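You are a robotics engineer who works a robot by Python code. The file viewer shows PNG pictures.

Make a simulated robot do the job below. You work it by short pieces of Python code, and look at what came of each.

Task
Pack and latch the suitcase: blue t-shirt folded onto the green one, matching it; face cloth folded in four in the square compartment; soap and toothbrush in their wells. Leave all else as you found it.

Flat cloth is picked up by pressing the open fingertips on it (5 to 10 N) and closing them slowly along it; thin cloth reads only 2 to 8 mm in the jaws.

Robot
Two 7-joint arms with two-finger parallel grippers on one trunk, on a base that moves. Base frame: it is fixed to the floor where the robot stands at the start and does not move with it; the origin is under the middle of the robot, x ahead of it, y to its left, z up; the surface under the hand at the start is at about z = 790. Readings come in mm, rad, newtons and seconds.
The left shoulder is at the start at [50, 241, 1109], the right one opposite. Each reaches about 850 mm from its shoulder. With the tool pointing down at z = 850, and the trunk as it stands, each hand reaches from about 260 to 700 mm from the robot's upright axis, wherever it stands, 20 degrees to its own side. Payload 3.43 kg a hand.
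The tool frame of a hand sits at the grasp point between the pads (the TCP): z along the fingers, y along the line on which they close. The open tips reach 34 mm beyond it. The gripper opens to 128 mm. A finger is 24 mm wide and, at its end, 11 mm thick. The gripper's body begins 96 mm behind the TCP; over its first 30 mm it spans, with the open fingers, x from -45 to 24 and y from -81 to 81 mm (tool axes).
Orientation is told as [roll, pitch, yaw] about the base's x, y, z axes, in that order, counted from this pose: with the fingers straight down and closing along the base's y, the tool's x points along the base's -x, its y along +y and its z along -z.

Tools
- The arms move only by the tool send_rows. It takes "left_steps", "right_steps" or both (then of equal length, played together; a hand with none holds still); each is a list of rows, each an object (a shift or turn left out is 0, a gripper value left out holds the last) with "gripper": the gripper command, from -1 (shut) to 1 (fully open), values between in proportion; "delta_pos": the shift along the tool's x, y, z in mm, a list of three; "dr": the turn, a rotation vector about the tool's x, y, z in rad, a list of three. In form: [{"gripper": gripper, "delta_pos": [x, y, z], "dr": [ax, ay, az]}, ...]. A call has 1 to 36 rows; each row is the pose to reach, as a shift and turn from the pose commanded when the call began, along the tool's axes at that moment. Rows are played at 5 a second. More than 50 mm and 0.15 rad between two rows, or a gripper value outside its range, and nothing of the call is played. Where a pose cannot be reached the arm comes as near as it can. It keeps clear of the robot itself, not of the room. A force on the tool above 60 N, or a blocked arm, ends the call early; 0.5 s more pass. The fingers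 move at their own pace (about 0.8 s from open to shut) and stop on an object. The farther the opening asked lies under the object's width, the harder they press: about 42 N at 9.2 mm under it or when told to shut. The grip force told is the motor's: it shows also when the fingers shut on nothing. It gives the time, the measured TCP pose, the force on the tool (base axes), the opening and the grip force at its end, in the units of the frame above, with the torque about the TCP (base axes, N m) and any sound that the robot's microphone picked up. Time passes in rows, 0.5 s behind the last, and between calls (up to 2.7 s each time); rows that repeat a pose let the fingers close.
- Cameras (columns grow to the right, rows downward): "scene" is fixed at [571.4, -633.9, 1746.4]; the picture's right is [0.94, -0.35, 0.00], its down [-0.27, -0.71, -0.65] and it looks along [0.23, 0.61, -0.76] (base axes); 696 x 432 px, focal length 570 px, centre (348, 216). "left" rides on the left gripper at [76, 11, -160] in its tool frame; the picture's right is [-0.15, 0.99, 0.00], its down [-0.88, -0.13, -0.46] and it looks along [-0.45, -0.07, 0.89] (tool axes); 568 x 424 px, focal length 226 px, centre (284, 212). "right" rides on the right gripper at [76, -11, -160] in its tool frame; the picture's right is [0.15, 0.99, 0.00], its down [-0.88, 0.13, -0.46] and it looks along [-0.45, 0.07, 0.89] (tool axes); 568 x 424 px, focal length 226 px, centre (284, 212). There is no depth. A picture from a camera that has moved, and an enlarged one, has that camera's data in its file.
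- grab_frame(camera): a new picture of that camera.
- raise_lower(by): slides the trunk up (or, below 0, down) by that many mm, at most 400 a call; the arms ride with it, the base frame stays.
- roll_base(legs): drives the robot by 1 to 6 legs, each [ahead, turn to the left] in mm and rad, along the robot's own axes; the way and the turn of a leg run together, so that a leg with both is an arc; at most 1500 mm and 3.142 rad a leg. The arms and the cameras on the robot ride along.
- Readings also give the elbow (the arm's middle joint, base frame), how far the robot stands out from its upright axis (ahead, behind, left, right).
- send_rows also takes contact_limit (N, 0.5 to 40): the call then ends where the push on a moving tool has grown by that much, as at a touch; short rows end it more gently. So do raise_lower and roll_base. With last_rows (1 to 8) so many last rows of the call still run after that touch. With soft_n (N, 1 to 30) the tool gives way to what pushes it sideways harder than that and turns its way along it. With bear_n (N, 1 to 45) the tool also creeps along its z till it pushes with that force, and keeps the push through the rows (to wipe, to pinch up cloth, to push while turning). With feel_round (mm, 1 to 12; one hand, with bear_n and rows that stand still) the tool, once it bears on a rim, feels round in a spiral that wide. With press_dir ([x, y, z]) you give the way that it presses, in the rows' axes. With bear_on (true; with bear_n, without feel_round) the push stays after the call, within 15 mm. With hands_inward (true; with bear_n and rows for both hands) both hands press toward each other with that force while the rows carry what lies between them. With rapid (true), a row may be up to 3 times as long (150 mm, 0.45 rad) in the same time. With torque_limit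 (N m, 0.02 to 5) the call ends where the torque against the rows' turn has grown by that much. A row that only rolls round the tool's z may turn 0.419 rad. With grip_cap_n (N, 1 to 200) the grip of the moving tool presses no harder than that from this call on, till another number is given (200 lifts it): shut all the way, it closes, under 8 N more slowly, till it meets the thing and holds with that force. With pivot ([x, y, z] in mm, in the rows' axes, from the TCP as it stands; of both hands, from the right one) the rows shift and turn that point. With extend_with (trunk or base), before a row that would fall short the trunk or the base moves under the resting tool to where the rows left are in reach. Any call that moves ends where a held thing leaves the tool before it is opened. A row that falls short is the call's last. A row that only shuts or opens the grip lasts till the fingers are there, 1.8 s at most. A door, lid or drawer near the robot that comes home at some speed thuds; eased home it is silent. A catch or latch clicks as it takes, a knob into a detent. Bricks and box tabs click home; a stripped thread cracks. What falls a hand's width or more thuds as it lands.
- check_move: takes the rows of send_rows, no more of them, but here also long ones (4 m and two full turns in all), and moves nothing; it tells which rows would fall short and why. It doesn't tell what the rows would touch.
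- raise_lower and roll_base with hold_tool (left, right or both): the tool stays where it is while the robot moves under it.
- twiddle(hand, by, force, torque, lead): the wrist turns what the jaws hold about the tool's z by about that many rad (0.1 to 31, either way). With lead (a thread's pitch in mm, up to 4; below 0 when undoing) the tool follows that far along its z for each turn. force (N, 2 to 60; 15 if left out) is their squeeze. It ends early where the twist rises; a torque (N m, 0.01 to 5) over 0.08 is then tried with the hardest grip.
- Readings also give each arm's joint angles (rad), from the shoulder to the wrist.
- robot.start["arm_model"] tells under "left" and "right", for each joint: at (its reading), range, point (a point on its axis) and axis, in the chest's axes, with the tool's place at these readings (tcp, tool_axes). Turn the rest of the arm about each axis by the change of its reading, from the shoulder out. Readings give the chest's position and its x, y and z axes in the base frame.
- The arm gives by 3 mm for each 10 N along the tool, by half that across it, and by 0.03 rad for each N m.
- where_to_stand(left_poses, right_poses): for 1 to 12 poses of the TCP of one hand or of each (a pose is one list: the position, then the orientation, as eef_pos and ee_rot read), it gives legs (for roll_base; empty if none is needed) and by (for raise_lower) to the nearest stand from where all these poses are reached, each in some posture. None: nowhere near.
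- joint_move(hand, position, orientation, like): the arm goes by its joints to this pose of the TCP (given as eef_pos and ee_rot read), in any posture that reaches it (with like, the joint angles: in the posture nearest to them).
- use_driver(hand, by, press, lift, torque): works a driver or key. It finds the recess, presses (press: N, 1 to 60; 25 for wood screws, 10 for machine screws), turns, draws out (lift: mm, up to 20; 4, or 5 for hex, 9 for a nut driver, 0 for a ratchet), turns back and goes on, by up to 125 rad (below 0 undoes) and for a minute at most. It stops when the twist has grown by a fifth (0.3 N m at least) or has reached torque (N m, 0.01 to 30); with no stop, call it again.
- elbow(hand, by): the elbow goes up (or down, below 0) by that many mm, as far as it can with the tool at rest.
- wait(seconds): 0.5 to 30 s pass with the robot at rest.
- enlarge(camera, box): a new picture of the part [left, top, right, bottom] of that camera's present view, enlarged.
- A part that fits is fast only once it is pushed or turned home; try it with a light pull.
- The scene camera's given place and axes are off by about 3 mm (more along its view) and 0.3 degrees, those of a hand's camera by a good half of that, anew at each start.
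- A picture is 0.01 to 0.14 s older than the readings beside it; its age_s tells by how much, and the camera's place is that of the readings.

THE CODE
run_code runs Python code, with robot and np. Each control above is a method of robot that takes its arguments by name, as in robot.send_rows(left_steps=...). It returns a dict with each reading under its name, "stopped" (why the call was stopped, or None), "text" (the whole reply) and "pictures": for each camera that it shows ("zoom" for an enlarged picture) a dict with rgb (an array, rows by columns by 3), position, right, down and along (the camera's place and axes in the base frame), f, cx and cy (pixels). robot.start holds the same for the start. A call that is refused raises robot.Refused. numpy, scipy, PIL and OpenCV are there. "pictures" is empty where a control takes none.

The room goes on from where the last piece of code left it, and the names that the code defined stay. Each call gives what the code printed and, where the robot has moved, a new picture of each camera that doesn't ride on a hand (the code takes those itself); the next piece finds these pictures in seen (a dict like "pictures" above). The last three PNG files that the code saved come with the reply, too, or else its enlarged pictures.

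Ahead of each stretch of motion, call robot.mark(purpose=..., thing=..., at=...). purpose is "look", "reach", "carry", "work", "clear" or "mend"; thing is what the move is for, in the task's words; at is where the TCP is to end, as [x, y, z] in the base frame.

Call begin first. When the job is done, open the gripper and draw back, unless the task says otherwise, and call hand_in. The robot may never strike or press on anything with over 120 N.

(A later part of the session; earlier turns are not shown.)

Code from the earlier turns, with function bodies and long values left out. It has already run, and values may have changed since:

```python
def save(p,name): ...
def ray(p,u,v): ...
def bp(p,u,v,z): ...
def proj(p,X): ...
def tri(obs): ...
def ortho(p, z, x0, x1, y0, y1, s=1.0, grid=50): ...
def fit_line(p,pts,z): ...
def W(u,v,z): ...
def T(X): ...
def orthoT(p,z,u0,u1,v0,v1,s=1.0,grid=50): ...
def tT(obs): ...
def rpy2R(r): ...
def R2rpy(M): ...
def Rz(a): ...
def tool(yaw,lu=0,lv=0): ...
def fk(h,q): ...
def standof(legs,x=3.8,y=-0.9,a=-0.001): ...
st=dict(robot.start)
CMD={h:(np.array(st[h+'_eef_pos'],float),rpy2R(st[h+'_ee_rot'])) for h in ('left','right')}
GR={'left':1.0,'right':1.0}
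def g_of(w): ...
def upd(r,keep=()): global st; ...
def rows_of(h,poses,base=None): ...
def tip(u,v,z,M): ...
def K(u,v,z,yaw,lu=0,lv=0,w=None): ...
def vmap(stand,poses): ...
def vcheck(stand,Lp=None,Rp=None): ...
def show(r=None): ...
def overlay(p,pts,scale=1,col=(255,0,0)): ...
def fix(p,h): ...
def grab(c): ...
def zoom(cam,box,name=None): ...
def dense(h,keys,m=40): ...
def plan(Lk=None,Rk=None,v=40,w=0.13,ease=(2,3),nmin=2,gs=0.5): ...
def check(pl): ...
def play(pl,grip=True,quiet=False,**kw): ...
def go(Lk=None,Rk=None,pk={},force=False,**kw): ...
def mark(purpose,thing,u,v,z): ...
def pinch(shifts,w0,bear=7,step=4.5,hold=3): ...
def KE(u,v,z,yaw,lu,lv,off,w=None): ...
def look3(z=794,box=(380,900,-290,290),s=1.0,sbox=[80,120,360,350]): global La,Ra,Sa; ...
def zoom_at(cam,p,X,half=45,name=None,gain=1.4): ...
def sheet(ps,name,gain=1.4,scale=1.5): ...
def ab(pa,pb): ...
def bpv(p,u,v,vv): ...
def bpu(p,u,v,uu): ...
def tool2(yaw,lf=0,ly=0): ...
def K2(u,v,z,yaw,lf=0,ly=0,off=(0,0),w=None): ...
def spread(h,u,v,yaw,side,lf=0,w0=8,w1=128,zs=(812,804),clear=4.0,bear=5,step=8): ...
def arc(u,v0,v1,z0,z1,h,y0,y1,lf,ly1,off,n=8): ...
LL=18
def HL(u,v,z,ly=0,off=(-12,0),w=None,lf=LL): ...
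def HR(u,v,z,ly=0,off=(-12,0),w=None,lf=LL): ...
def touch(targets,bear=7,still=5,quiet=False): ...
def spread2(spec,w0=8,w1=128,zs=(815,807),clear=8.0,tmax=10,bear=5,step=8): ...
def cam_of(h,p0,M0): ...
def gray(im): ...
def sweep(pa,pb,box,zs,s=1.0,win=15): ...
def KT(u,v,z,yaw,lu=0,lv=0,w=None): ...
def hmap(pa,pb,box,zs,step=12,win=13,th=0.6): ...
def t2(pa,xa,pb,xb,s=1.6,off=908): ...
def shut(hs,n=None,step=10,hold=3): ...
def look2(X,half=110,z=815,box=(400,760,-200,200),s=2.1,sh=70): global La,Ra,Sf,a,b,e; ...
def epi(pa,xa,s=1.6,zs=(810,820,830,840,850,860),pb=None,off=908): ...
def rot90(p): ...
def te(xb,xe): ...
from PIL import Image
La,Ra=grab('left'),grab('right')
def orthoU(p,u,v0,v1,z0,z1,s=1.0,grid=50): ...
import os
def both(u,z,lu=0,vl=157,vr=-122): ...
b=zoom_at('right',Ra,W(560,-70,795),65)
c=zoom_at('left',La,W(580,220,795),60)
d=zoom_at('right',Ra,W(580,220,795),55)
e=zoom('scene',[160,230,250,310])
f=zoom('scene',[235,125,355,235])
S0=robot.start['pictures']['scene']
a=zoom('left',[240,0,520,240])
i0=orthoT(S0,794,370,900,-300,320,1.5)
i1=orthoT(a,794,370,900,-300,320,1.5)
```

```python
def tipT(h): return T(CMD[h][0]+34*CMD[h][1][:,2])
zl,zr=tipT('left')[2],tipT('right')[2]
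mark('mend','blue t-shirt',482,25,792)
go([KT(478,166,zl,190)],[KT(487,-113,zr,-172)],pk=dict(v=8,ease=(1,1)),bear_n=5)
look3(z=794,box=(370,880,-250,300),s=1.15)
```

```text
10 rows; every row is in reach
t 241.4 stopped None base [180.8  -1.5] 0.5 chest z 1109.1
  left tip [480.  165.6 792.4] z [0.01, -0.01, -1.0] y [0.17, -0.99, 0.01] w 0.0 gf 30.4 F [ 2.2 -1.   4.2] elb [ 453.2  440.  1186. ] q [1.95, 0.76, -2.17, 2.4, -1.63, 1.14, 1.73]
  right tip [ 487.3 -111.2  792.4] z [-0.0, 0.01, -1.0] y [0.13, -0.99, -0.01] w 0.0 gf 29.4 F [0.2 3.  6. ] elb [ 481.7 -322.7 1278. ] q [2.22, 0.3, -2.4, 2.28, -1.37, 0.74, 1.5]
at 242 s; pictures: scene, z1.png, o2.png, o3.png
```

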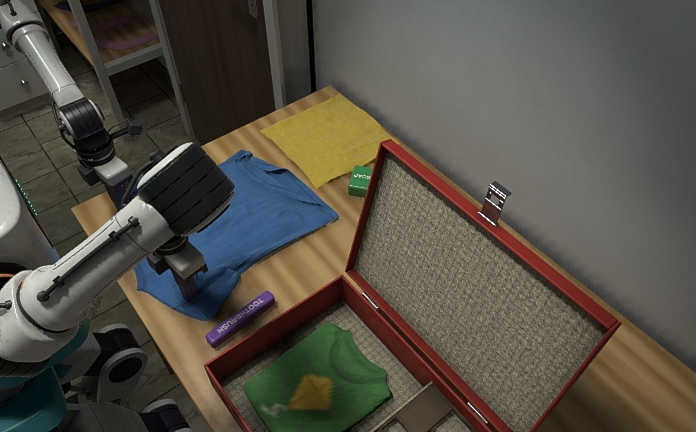

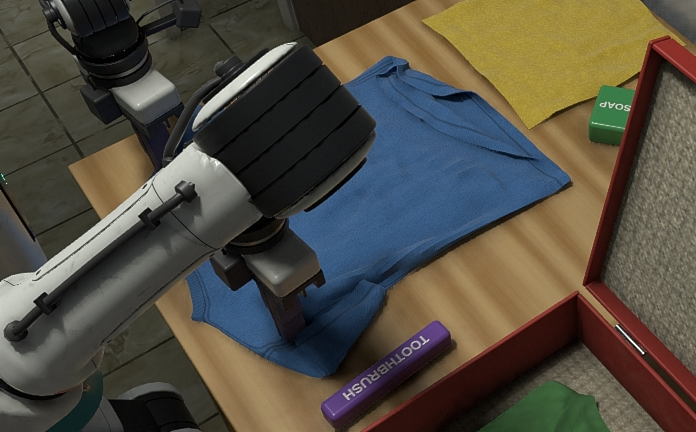

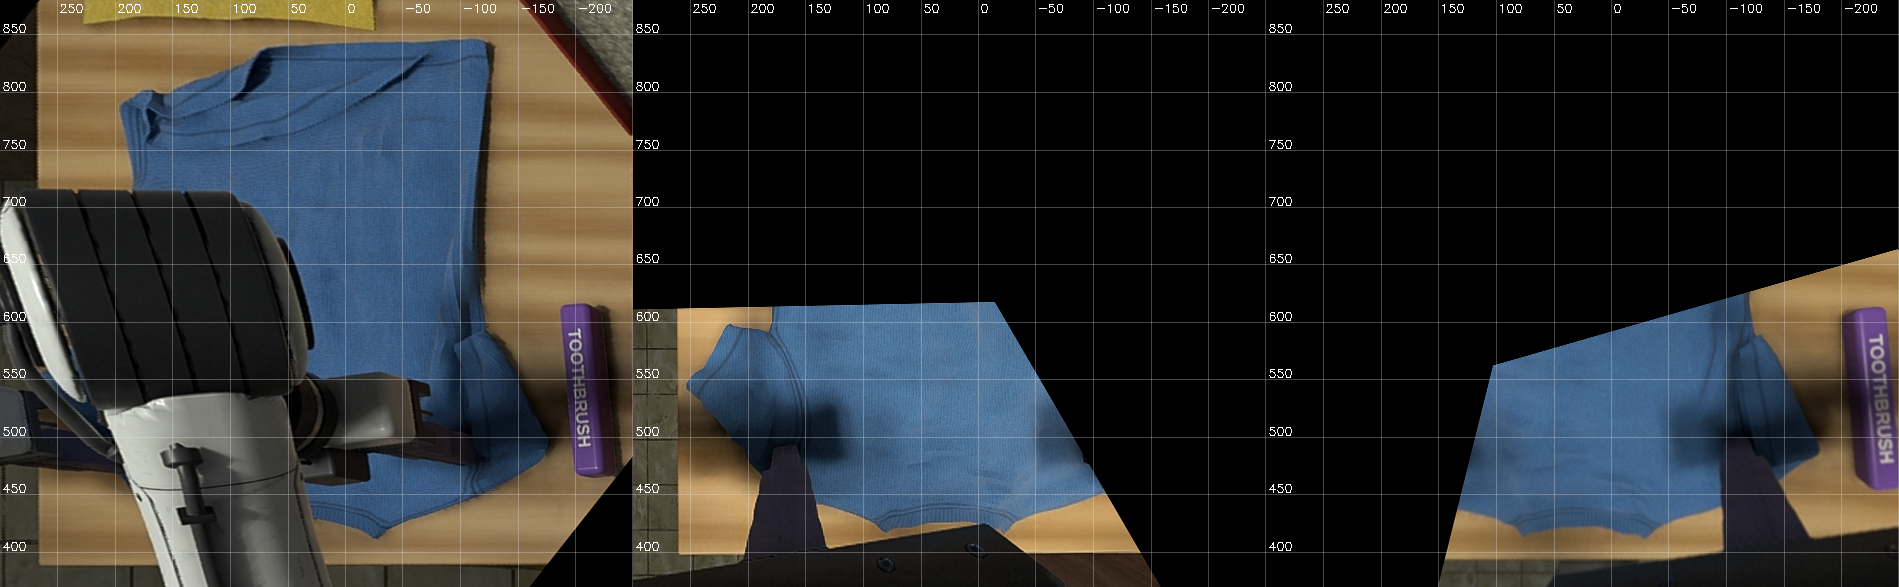

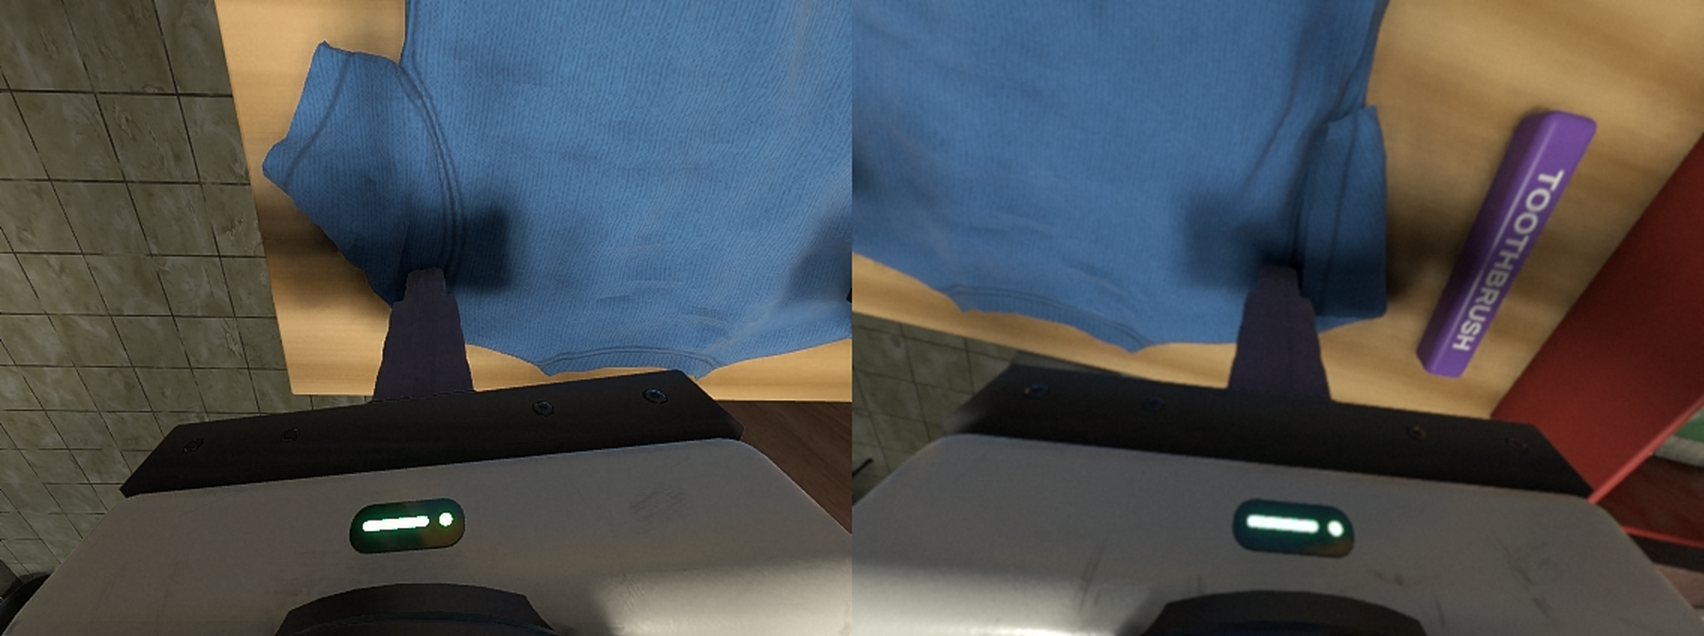

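```python
f=zoom('scene',[222,138,312,198]); sheet([f],'z1.png',1.6,2)
Image.fromarray(orthoT(f,796,700,880,-20,230,4,25)).save('o2.png')
```

```text
at 242 s; pictures: z1.png, o2.png
```

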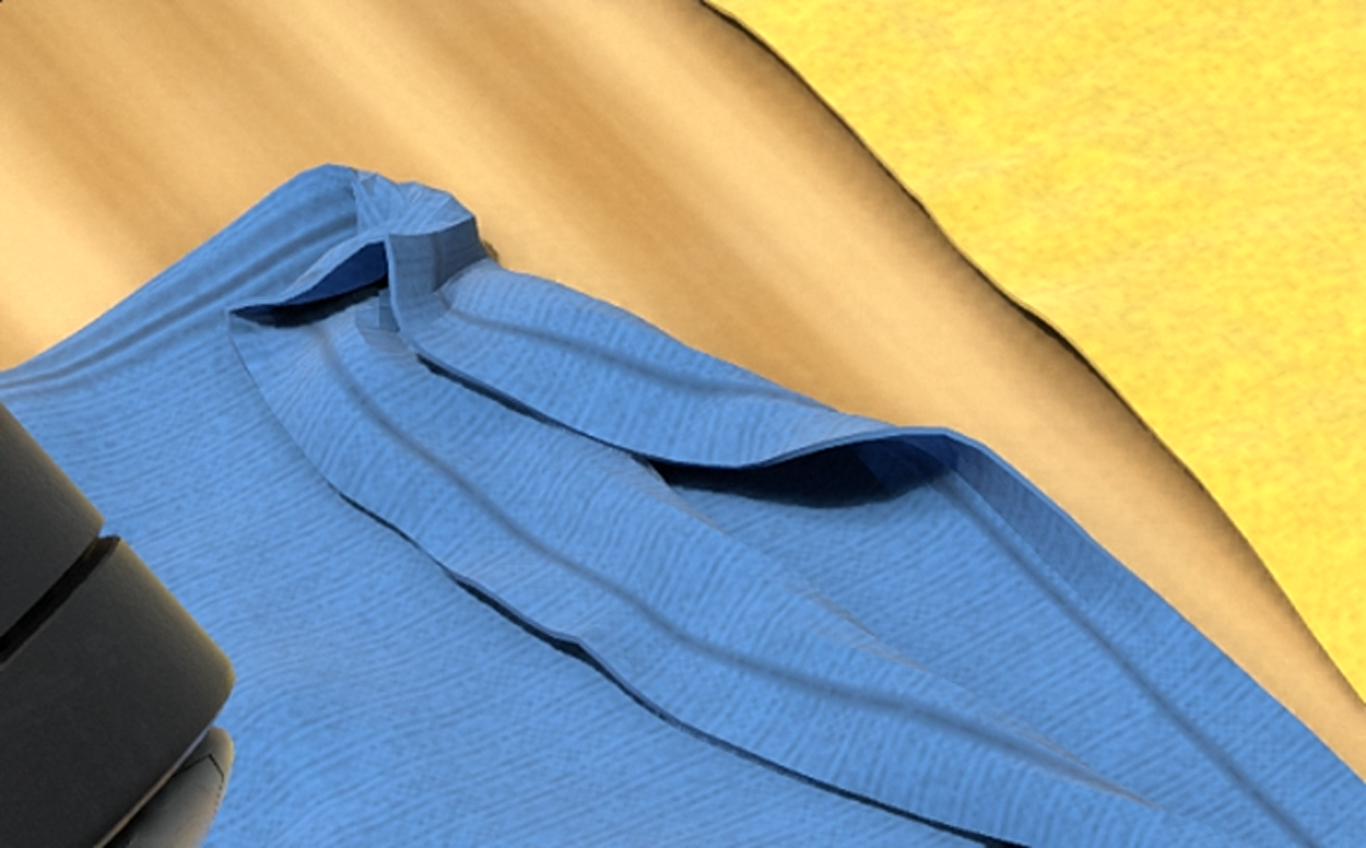

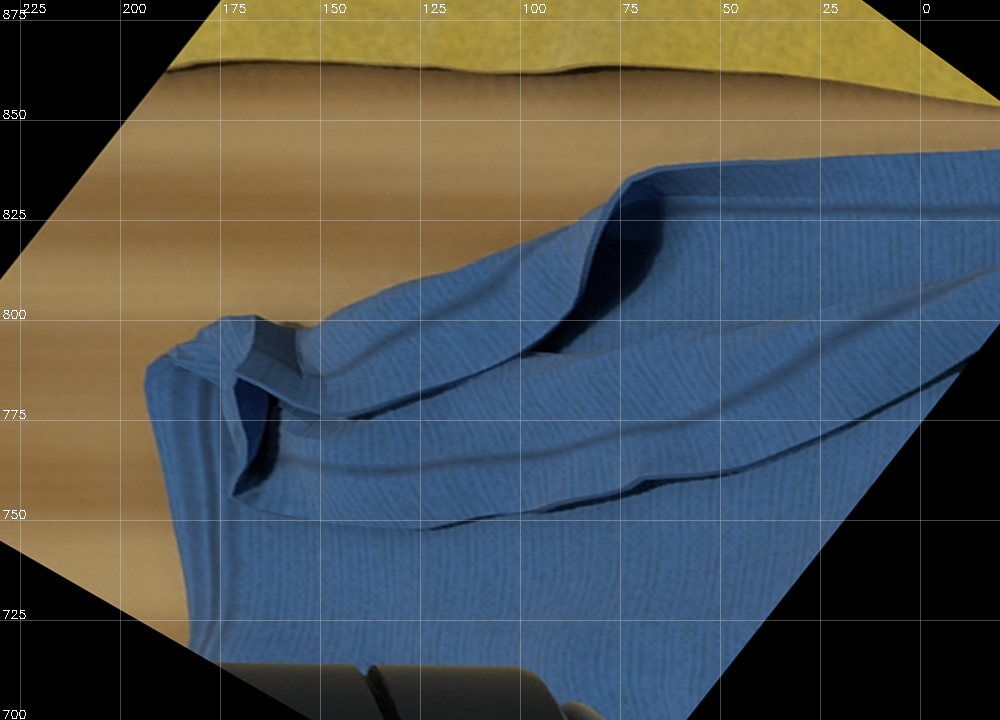

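```python
def sp_pose(s,z,w,c):
    u,v,yaw,side,lf=s[:5]
    t=np.degrees(np.arcsin(c/(w+22)))
    return K2(u,v,z,yaw,lf,side*t,(0,side*(w/2+11)))
def spread3(spec,w0=6,zs=(803,796.5),c0=3.0,c1=5.0,bear=5,step=8,wc=45):
    """spec: hand -> (u,v of the pinning finger's outer edge, yaw, side, lf, w1)"""
    touch({h:[sp_pose(s,z,w0,c0) for z in zs] for h,s in spec.items()},bear=bear,still=4,quiet=True)
    n=int(np.ceil(max(s[5]-w0 for s in spec.values())/step)); args={}
    for h,s in spec.items():
        p0,M0=CMD[h]; pu,pv,zp=T(p0+M0@np.array([0,s[3]*(w0/2+11),34.])); print(h,'pin',round(pu,1),round(pv,1),round(zp,1),st[h+'_ft_force'])
        ws=list(np.linspace(w0,s[5],n+1)[1:])+[s[5]]*2; ps=[]
        for i,w in enumerate(ws):
            wl=ws[i-1] if i else w0
            k_=sp_pose((pu,pv)+tuple(s[2:]),zp,wl,np.interp(wl,[wc-15,wc+15],[c0,c1])); ps.append((k_[0],k_[1],g_of(w)))
        args[h+'_steps']=rows_of(h,ps); GR[h]=g_of(s[5])
    r=robot.send_rows(bear_n=bear,**args); upd(r,keep=[h for h in CMD if h not in spec]); show()
def withw(k,w): return (k[0],k[1],g_of(w))
SL=(708,140,90,1,0,124); SR=(538,-58,-180,-1,0,108)
print(np.round(T(sp_pose(SL,800,6,3)[1][:,1]),2),np.round(T(sp_pose(SL,800,6,3)[1][:,2]),2),np.round(T(sp_pose(SR,800,6,3)[1][:,1]),2),np.round(T(sp_pose(SR,800,6,3)[1][:,2]),2))
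Lk=[KT(482,166,825,185,0,0,3),KT(600,160,860,135,0,0,6),withw(sp_pose(SL,815,6,3),6)]
Rk=[KT(487,-111,825,-173,0,0,3),KT(515,-95,840,-178,0,0,6),withw(sp_pose(SR,815,6,3),6)]
print(check(plan(Lk+[sp_pose(SL,792,6,3),sp_pose(SL,792,124,5)],Rk+[sp_pose(SR,792,6,3),sp_pose(SR,792,108,5)])))
```

```text
[-1.   0.  -0.1] [ 0.1 -0.  -1. ] [ 0.  -1.   0.1] [ 0.  -0.1 -1. ]
every row is in reach
at 242 s; pictures: scene
```

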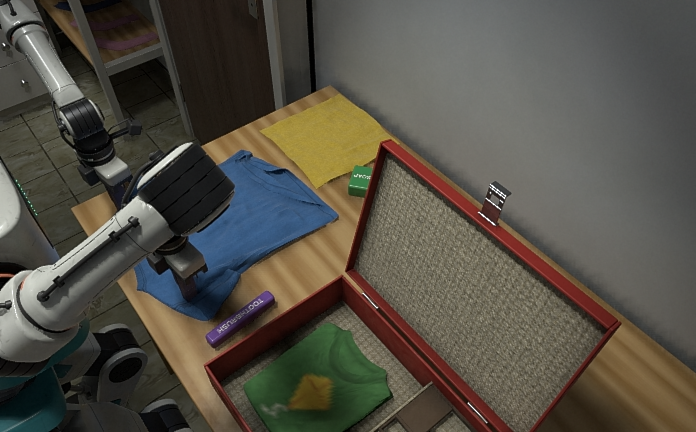

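```python
mark('mend','blue t-shirt',720,140,795)
go(Lk,Rk)
spread3({'left':SL,'right':SR})
look3(z=794,box=(370,880,-250,300),s=1.15)
```

```text
17 rows; every row is in reach
t 245.5 stopped None base [180.8  -1.5] 0.5 chest z 1109.0
  left tip [720.2 141.7 810.7] z [0.1, 0.0, -1.0] y [-1.0, -0.0, -0.1] w 5.9 gf 0.1 F [ 0.4  0.7 -0.9] elb [ 509.9  364.2 1160. ] q [1.78, 0.48, -1.98, 1.5, -1.44, 1.23, -0.59]
  right tip [538.  -73.5 814.1] z [0.0, -0.11, -0.99] y [0.0, -0.99, 0.11] w 5.9 gf 0.0 F [-1.  -0.1  0.2] elb [ 503.3 -284.5 1258. ] q [2.12, 0.18, -2.21, 1.99, -1.21, 1.03, 1.51]
left pin 710.1 139.3 791.3 [2.2, 1.4, 4.4]
right pin 537.4 -60.2 792.1 [-0.3, -0.7, 6.6]
t 251.4 stopped None base [180.8  -1.5] 0.5 chest z 1109.0
  left tip [780.3 139.6 792.6] z [0.02, 0.0, -1.0] y [-1.0, -0.0, -0.02] w 124.2 gf 0.6 F [-0.4  0.   3.5] elb [ 534.   305.1 1125. ] q [1.65, 0.28, -1.92, 0.99, -1.34, 1.33, -0.9]
  right tip [ 537.1 -124.8  794.5] z [0.0, -0.03, -1.0] y [0.0, -1.0, 0.03] w 108.1 gf 0.6 F [0.2 1.2 3.5] elb [ 490.2 -348.5 1249. ] q [2.12, 0.39, -2.33, 2.12, -1.35, 0.92, 1.46]
at 251 s; pictures: scene, z1.png, o2.png, o3.png
```

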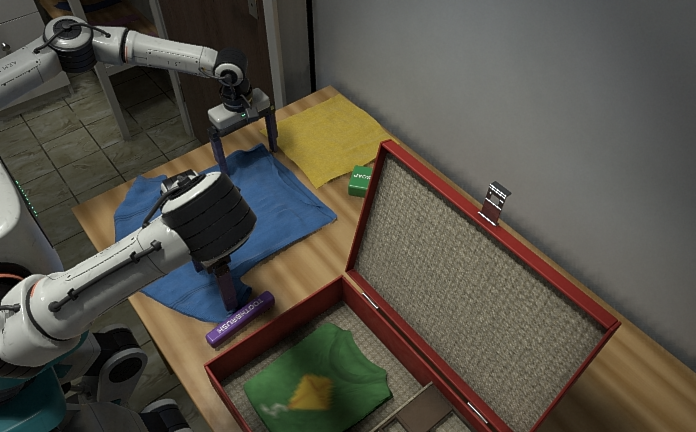

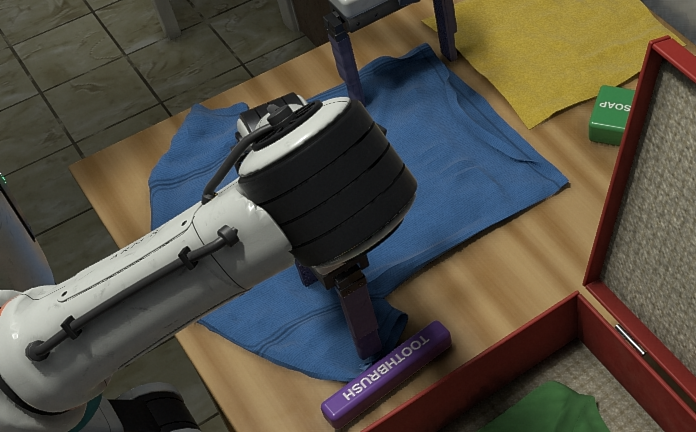

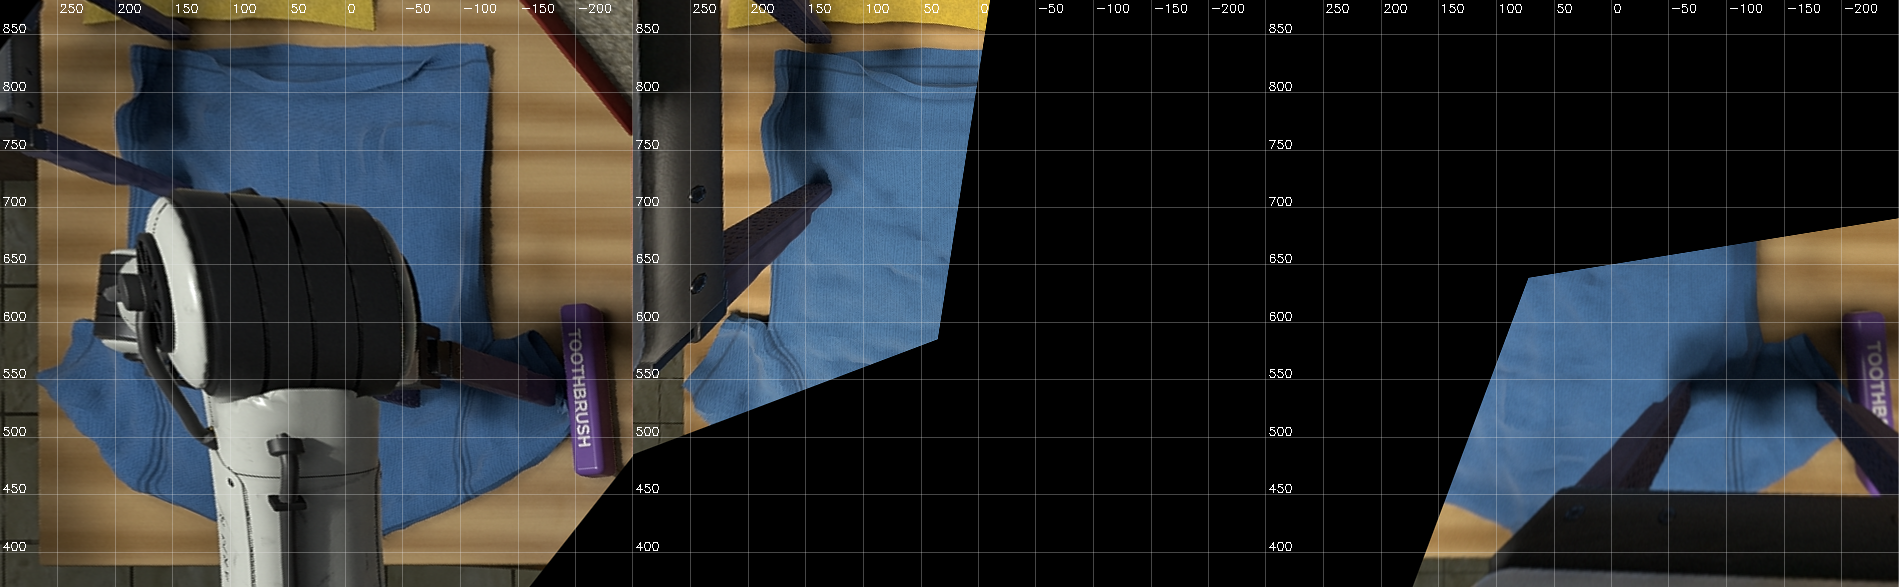

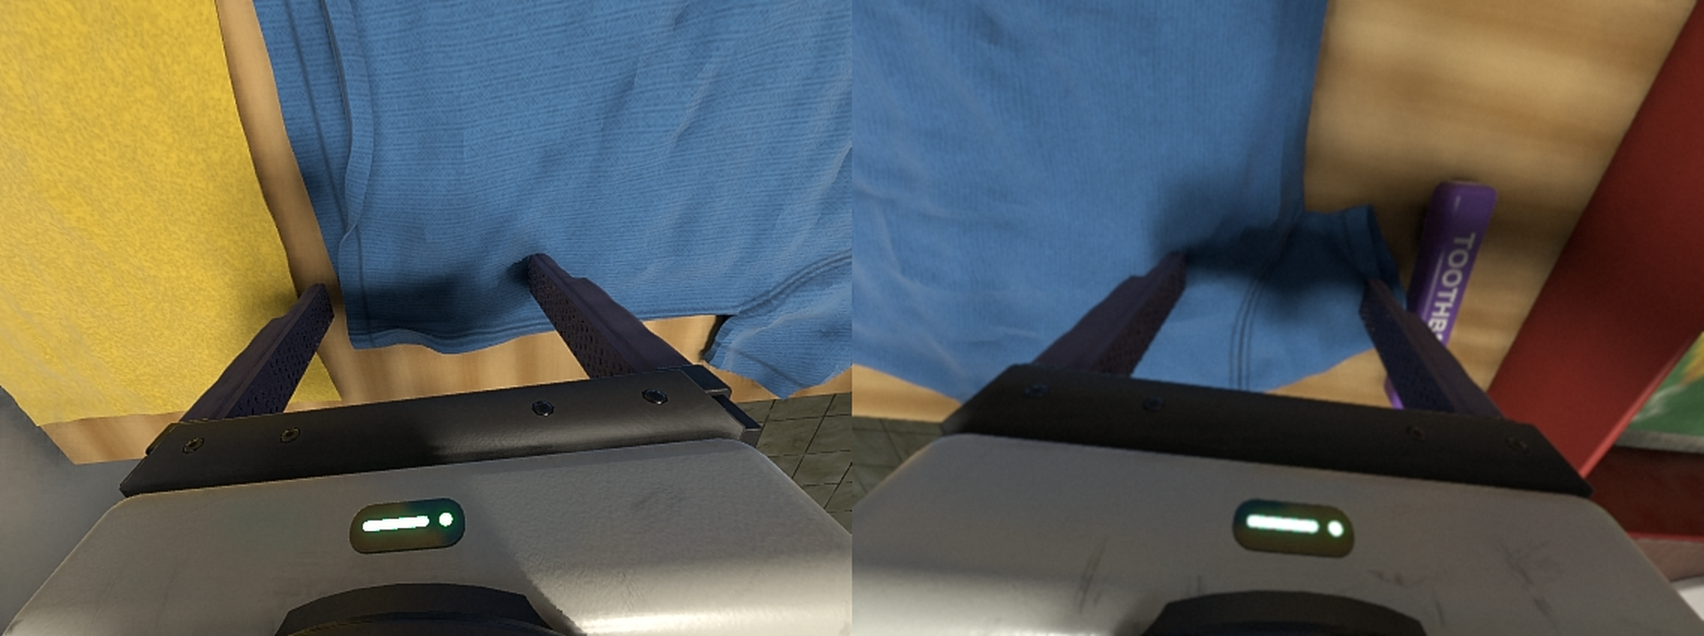

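```python
mark('mend','blue t-shirt',665,30,793)
Lk=[KT(778,140,825,90,0,0,126),KT(720,155,840,90,0,0,128),KT(672,163,812,90,0,0,128)]
Rk=[KT(538,-124,832,-178,0,0,112),KT(600,-112,850,-130,0,0,128),KT(672,-103,814,-90,0,0,128)]
go(Lk,Rk)
touch({'left':[KT(672,163,z,90) for z in (802,795)],'right':[KT(672,-103,z,-90) for z in (802,795)]},bear=7,still=4)
zl,zr=tipT('left')[2],tipT('right')[2]
go([KT(672,176,zl,90)],[KT(672,-123,zr,-90)],pk=dict(v=5,ease=(1,1)),bear_n=7)
look3(z=794,box=(370,880,-250,300),s=1.15)
```

```text
16 rows; every row is in reach
t 254.9 stopped None base [180.8  -1.5] 0.5 chest z 1109.6
  left tip [673.  163.3 808.5] z [0.01, 0.0, -1.0] y [-1.0, -0.0, -0.01] w 127.0 gf 0.1 F [ 0.8  0.9 -0.7] elb [ 494.6  395.3 1156. ] q [1.77, 0.59, -1.95, 1.64, -1.43, 1.29, -0.57]
  right tip [ 672.6 -104.5  812.5] z [-0.01, -0.01, -1.0] y [1.0, -0.01, -0.01] w 128.1 gf 0.0 F [-0.6 -0.8  1. ] elb [ 520.5 -342.5 1178. ] q [1.84, 0.38, -2.03, 1.55, -1.3, 1.24, -0.5]
t 256.3 stopped None base [180.8  -1.5] 0.5 chest z 1109.5
  left tip [673.3 164.  791.6] z [0.0, 0.0, -1.0] y [-1.0, -0.0, -0.0] w 127.0 gf 0.5 F [-0.7  2.4  7.8] elb [ 497.8  392.2 1146. ] q [1.74, 0.58, -1.96, 1.61, -1.44, 1.28, -0.58]
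  right tip [ 672.6 -104.3  792.5] z [-0.0, -0.01, -1.0] y [1.0, -0.01, 0.0] w 127.7 gf 0.1 F [-1.  -0.8  7.2] elb [ 523.3 -340.2 1167. ] q [1.8, 0.37, -2.05, 1.54, -1.33, 1.2, -0.48]
  > left_mean force: [-1.22, 2.34, 10.9]
  > right_mean force: [-0.44, -1.09, 7.38]
5 rows; every row is in reach
t 258.0 stopped None base [180.8  -1.5] 0.5 chest z 1109.6
  left tip [672.3 173.3 791.6] z [0.0, -0.01, -1.0] y [-1.0, -0.0, -0.0] w 127.0 gf 0.1 F [-1.  -3.2  6.7] elb [ 492.3  401.3 1146. ] q [1.74, 0.61, -1.96, 1.63, -1.44, 1.27, -0.6]
  right tip [ 672.2 -120.6  792.5] z [-0.0, 0.0, -1.0] y [1.0, 0.0, 0.0] w 128.1 gf 0.1 F [0.5 4.1 6.3] elb [ 516.9 -357.1 1167. ] q [1.8, 0.43, -2.05, 1.57, -1.34, 1.19, -0.52]
at 258 s; pictures: scene, z1.png, o2.png, o3.png
```

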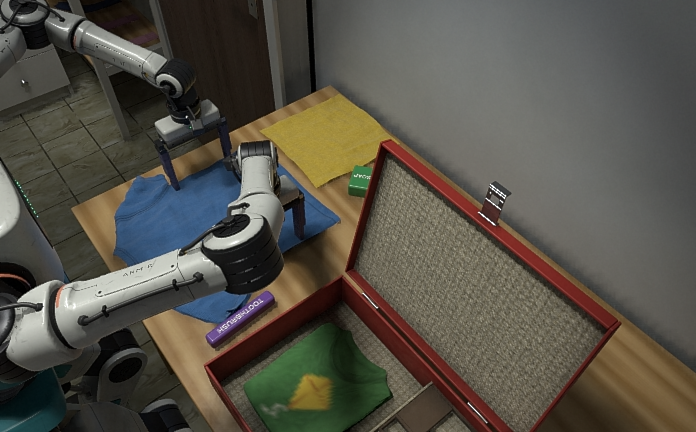

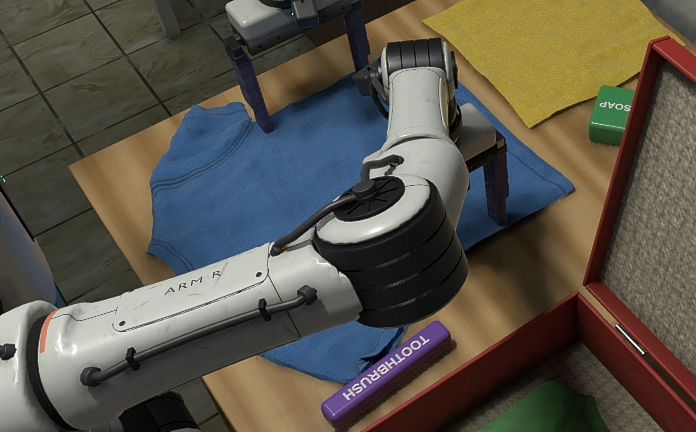

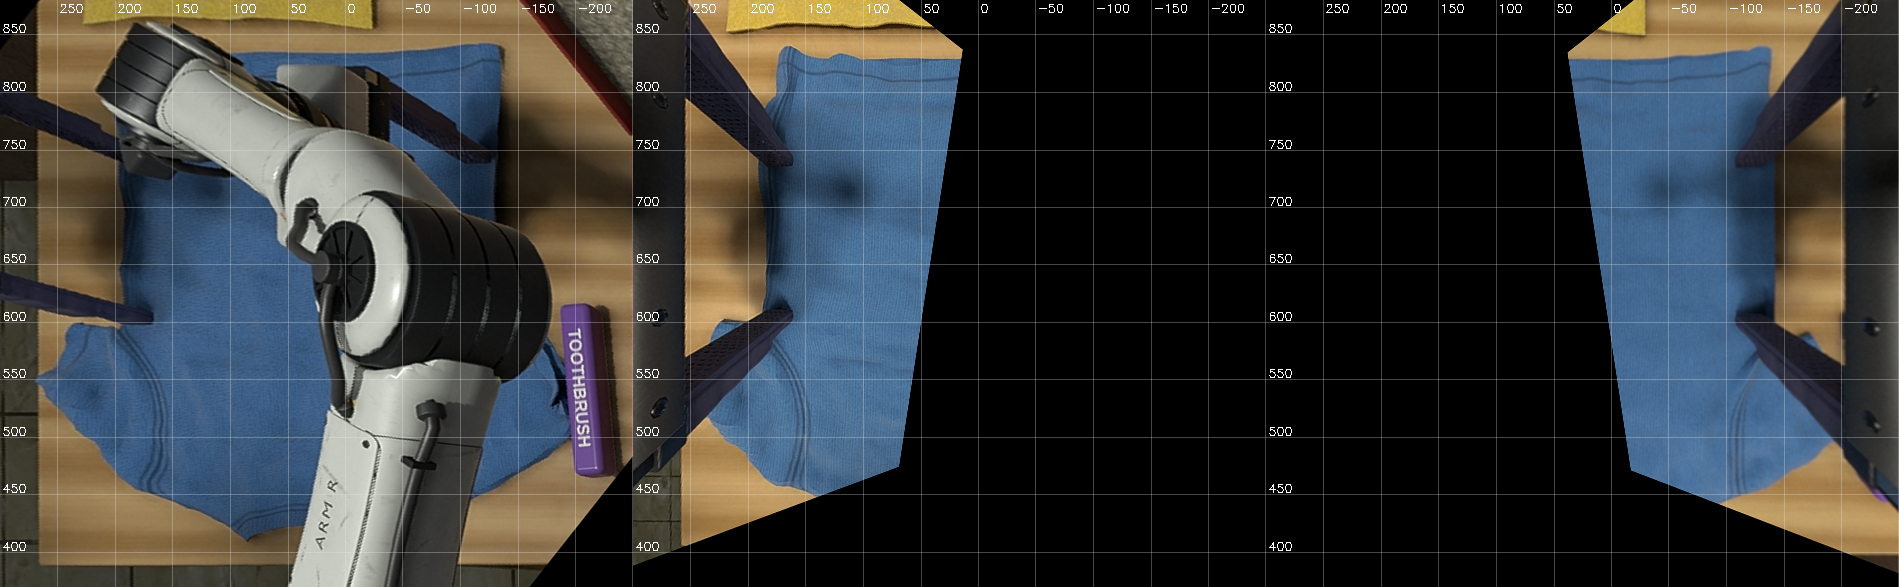

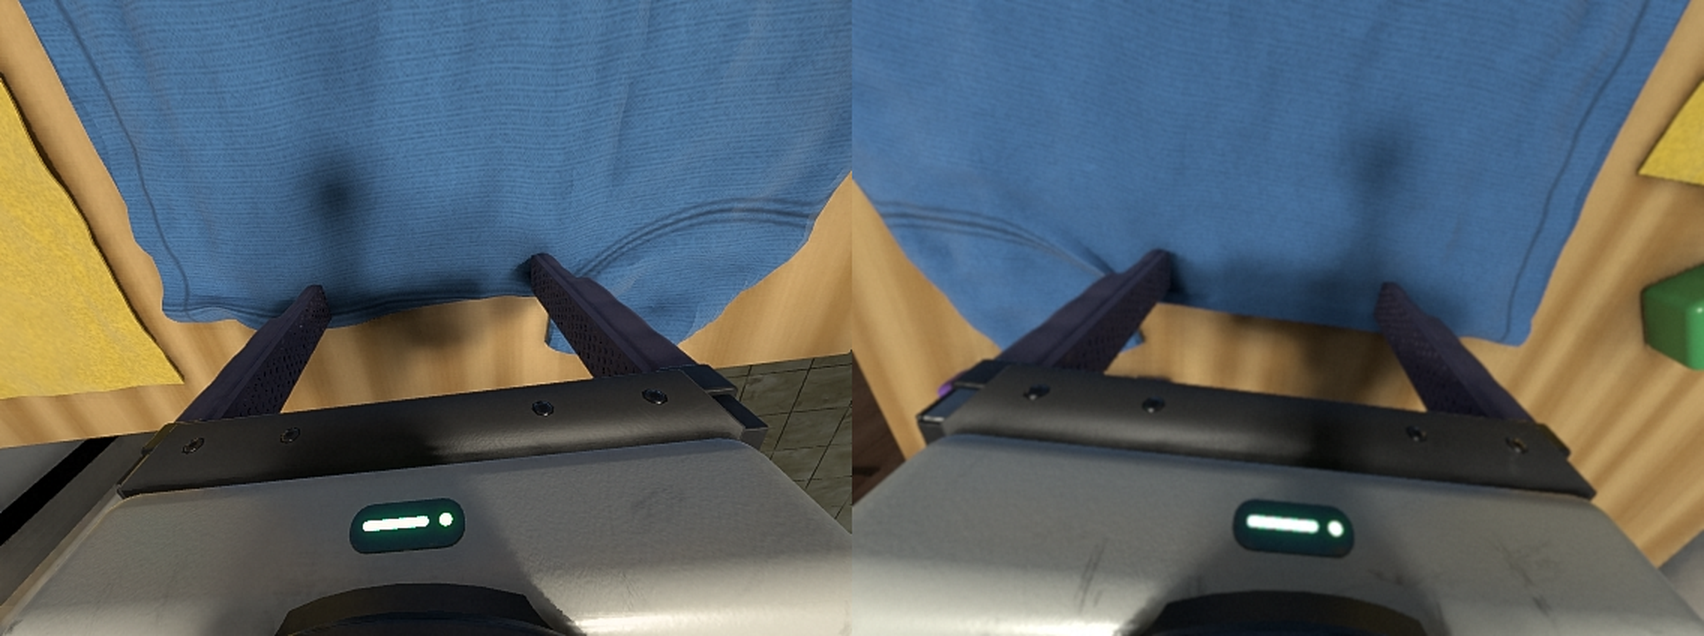

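```python
Lk=[KT(672,173,825,90,0,0,120),KT(730,60,885,125,-8,3,70),K2(795,-125,870,160,20,0,(0,0),34)]
Rk=[KT(672,-121,825,-90,0,0,120),KT(590,-165,885,-125,0,0,70),K2(530,-175,880,-160,10,0,(0,0),34)]
pl=plan(Lk,Rk); print(check(pl))
# dry check of the whole fold
Lf=[K2(805,-140,792,160,20)]+arc(805,-130,-5,792,803,55,160,170,20,0,(0,0),6)
Rf=[K2(535,-190,792,-160,10)]+arc(535,-190,55,792,803,105,-160,-200,10,0,(0,0),6)
print(vcheck(None,Lk+Lf,Rk+Rf))
```

```text
every row is in reach
left hand would fall short: row 4 (row 4: the arm would meet the robot's body; short by 29.0 mm and 0.0 rad; another posture of the arm reaches the last pose; with extend_with the robot looks for a place from which the rows are in reach)
at 258 s; pictures: scene
```

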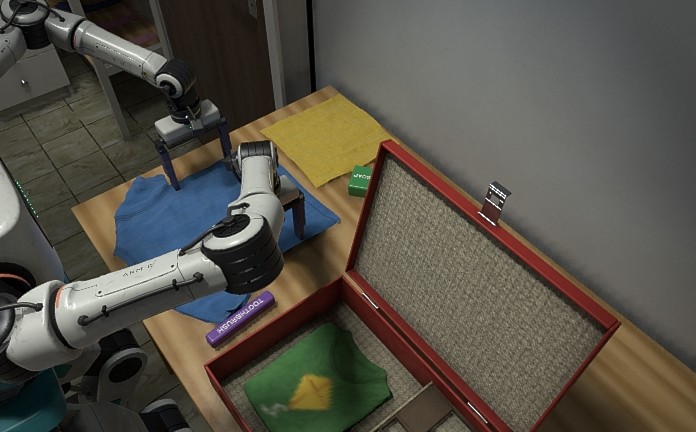

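```python
def short(t):
    return 'OK' if 'every row is in reach' in t else t[:230]
for stand in [(181,-1.5,-8),(181,-1.5,-14),(181,-1.5,-20),(205,-1.5,0),(200,-5,-12),(181,-1.5,0.5,-60)]:
    print(stand,short(vcheck(stand,Lk+Lf,Rk+Rf)))
print(LL)
```

```text
(181, -1.5, -8) OK
(181, -1.5, -14) OK
(181, -1.5, -20) right hand would fall short: row 10 (row 10: the arm would meet the robot's body; short by 36.0 mm and 0.07 rad; no clear posture reaches the last pose from here; it does with the tool turned by [0.244, 0.087, 0.052] rad about the
(205, -1.5, 0) OK
(200, -5, -12) OK
(181, -1.5, 0.5, -60) left hand would fall short: row 4 (row 4: the arm would meet the robot's body; short by 9.0 mm and 0.0 rad; another posture of the arm reaches the last pose; with extend_with the robot looks for a place from which the rows are in 
18
at 258 s; pictures: scene
```

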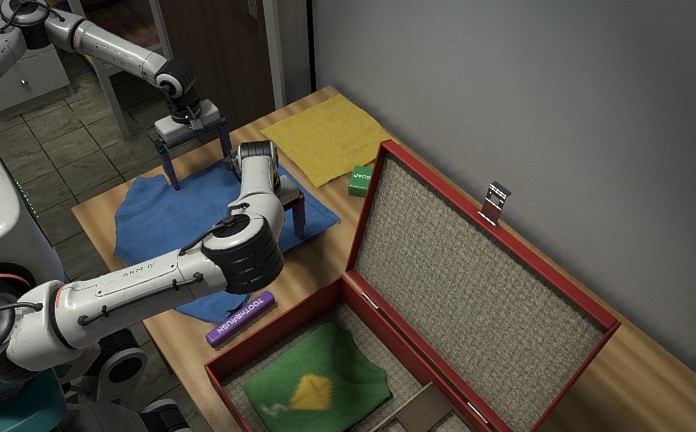

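```python
L2k=[K2(700,100,900,170,10),K2(600,200,900,165,10),K2(545,245,870,160,10)]; R2k=[K2(640,-120,900,-150,10),K2(760,60,900,-155,20),K2(795,170,870,-160,20)]
L2f=[K2(545,250,792,160,10)]+arc(545,250,-15,792,805,110,160,200,10,0,(0,0),6)
R2f=[K2(805,186,792,-160,20)]+arc(805,176,54,792,803,55,-160,-170,20,0,(0,0),6)
for stand in [(205,-1.5,0),(215,-1.5,0),(205,-1.5,6),(205,-1.5,12)]:
    print(stand,short(vcheck(stand,L2k+L2f,R2k+R2f)))
```

```text
(205, -1.5, 0) right hand would fall short: row 3, 4, 5, 6 (row 3: the arm would meet the robot's body; short by 25.0 mm and 0.017 rad; another posture of the arm reaches the last pose; with extend_with the robot looks for a place from which the
(215, -1.5, 0) right hand would fall short: row 3, 4, 5, 6 (row 3: the arm would meet the robot's body; short by 19.0 mm and 0.017 rad; another posture of the arm reaches the last pose; with extend_with the robot looks for a place from which the
(205, -1.5, 6) OK
(205, -1.5, 12) OK
at 258 s; pictures: scene
```

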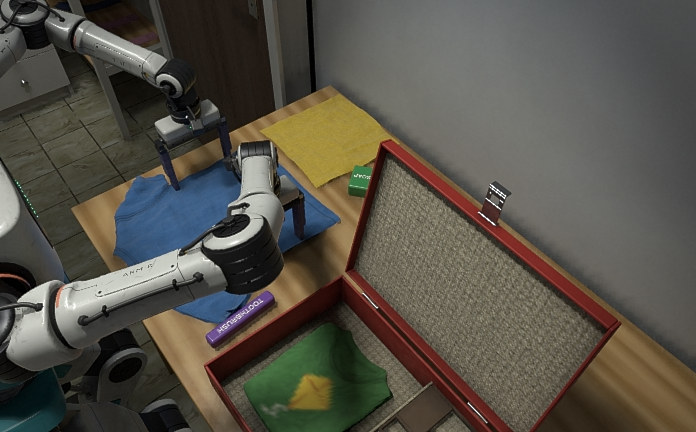

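```python
mark('mend','blue t-shirt',530,-175,880)
Lk=[KT(672,173,825,90,0,0,120),KT(715,60,885,125,-8,3,70),K2(765,-118,875,160,20,0,(0,0),34)]
Rk=[KT(672,-121,825,-90,0,0,120),KT(575,-160,885,-125,0,0,70),K2(500,-170,885,-160,10,0,(0,0),34)]
go(Lk,Rk)
r=robot.roll_base(legs=[[26,0]]); upd(r); show()
La,Ra=grab('left'),grab('right')
a=zoom_at('right',Ra,W(530,-185,795),70); b=zoom_at('left',La,W(810,-130,795),70); sheet([a,b],'z1.png',1.3,1.6)
Image.fromarray(np.hstack([orthoT(a,794,430,640,-260,-60,3.5,25),orthoT(b,794,690,900,-220,-20,3.5,25)])).save('o2.png')
Sf=grab('scene'); e=zoom_at('scene',Sf,W(530,-185,795),35); sheet([e],'z2.png',1.5,1.6)
```

```text
14 rows; every row is in reach
t 261.3 stopped None base [180.8  -1.5] 0.5 chest z 1109.6
  left tip [ 763.3 -116.5  870.9] z [0.33, -0.11, -0.94] y [-0.34, -0.94, -0.01] w 35.3 gf 0.1 F [-0.3  1.9 -0.5] elb [ 530.   174.1 1168. ] q [1.78, -0.15, -1.87, 1.04, -1.49, 1.16, 0.86]
  right tip [ 500.  -172.6  882.6] z [0.17, 0.05, -0.98] y [0.34, -0.94, 0.0] w 35.3 gf 0.0 F [ 0.4 -0.4  1.3] elb [ 403.5 -468.9 1242. ] q [2.29, 0.86, -2.14, 2.49, -1.45, 1.16, 1.17]
t 262.5 stopped None base [206.7  -3.8] 0.3 chest z 1109.6
  left tip [ 788.  -116.2  871.2] z [0.33, -0.12, -0.94] y [-0.35, -0.94, -0.01] w 35.3 gf 0.0 F [ 0.3  1.2 -1.8] elb [ 555.3  174.4 1168. ] q [1.78, -0.15, -1.87, 1.05, -1.49, 1.16, 0.85]
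  right tip [ 525.3 -172.7  882.7] z [0.16, 0.06, -0.99] y [0.34, -0.94, 0.0] w 35.3 gf 0.1 F [-0.  -0.4  0.1] elb [ 428.8 -468.6 1242. ] q [2.28, 0.86, -2.14, 2.49, -1.44, 1.17, 1.16]
at 263 s; pictures: scene, z1.png, o2.png, z2.png
```

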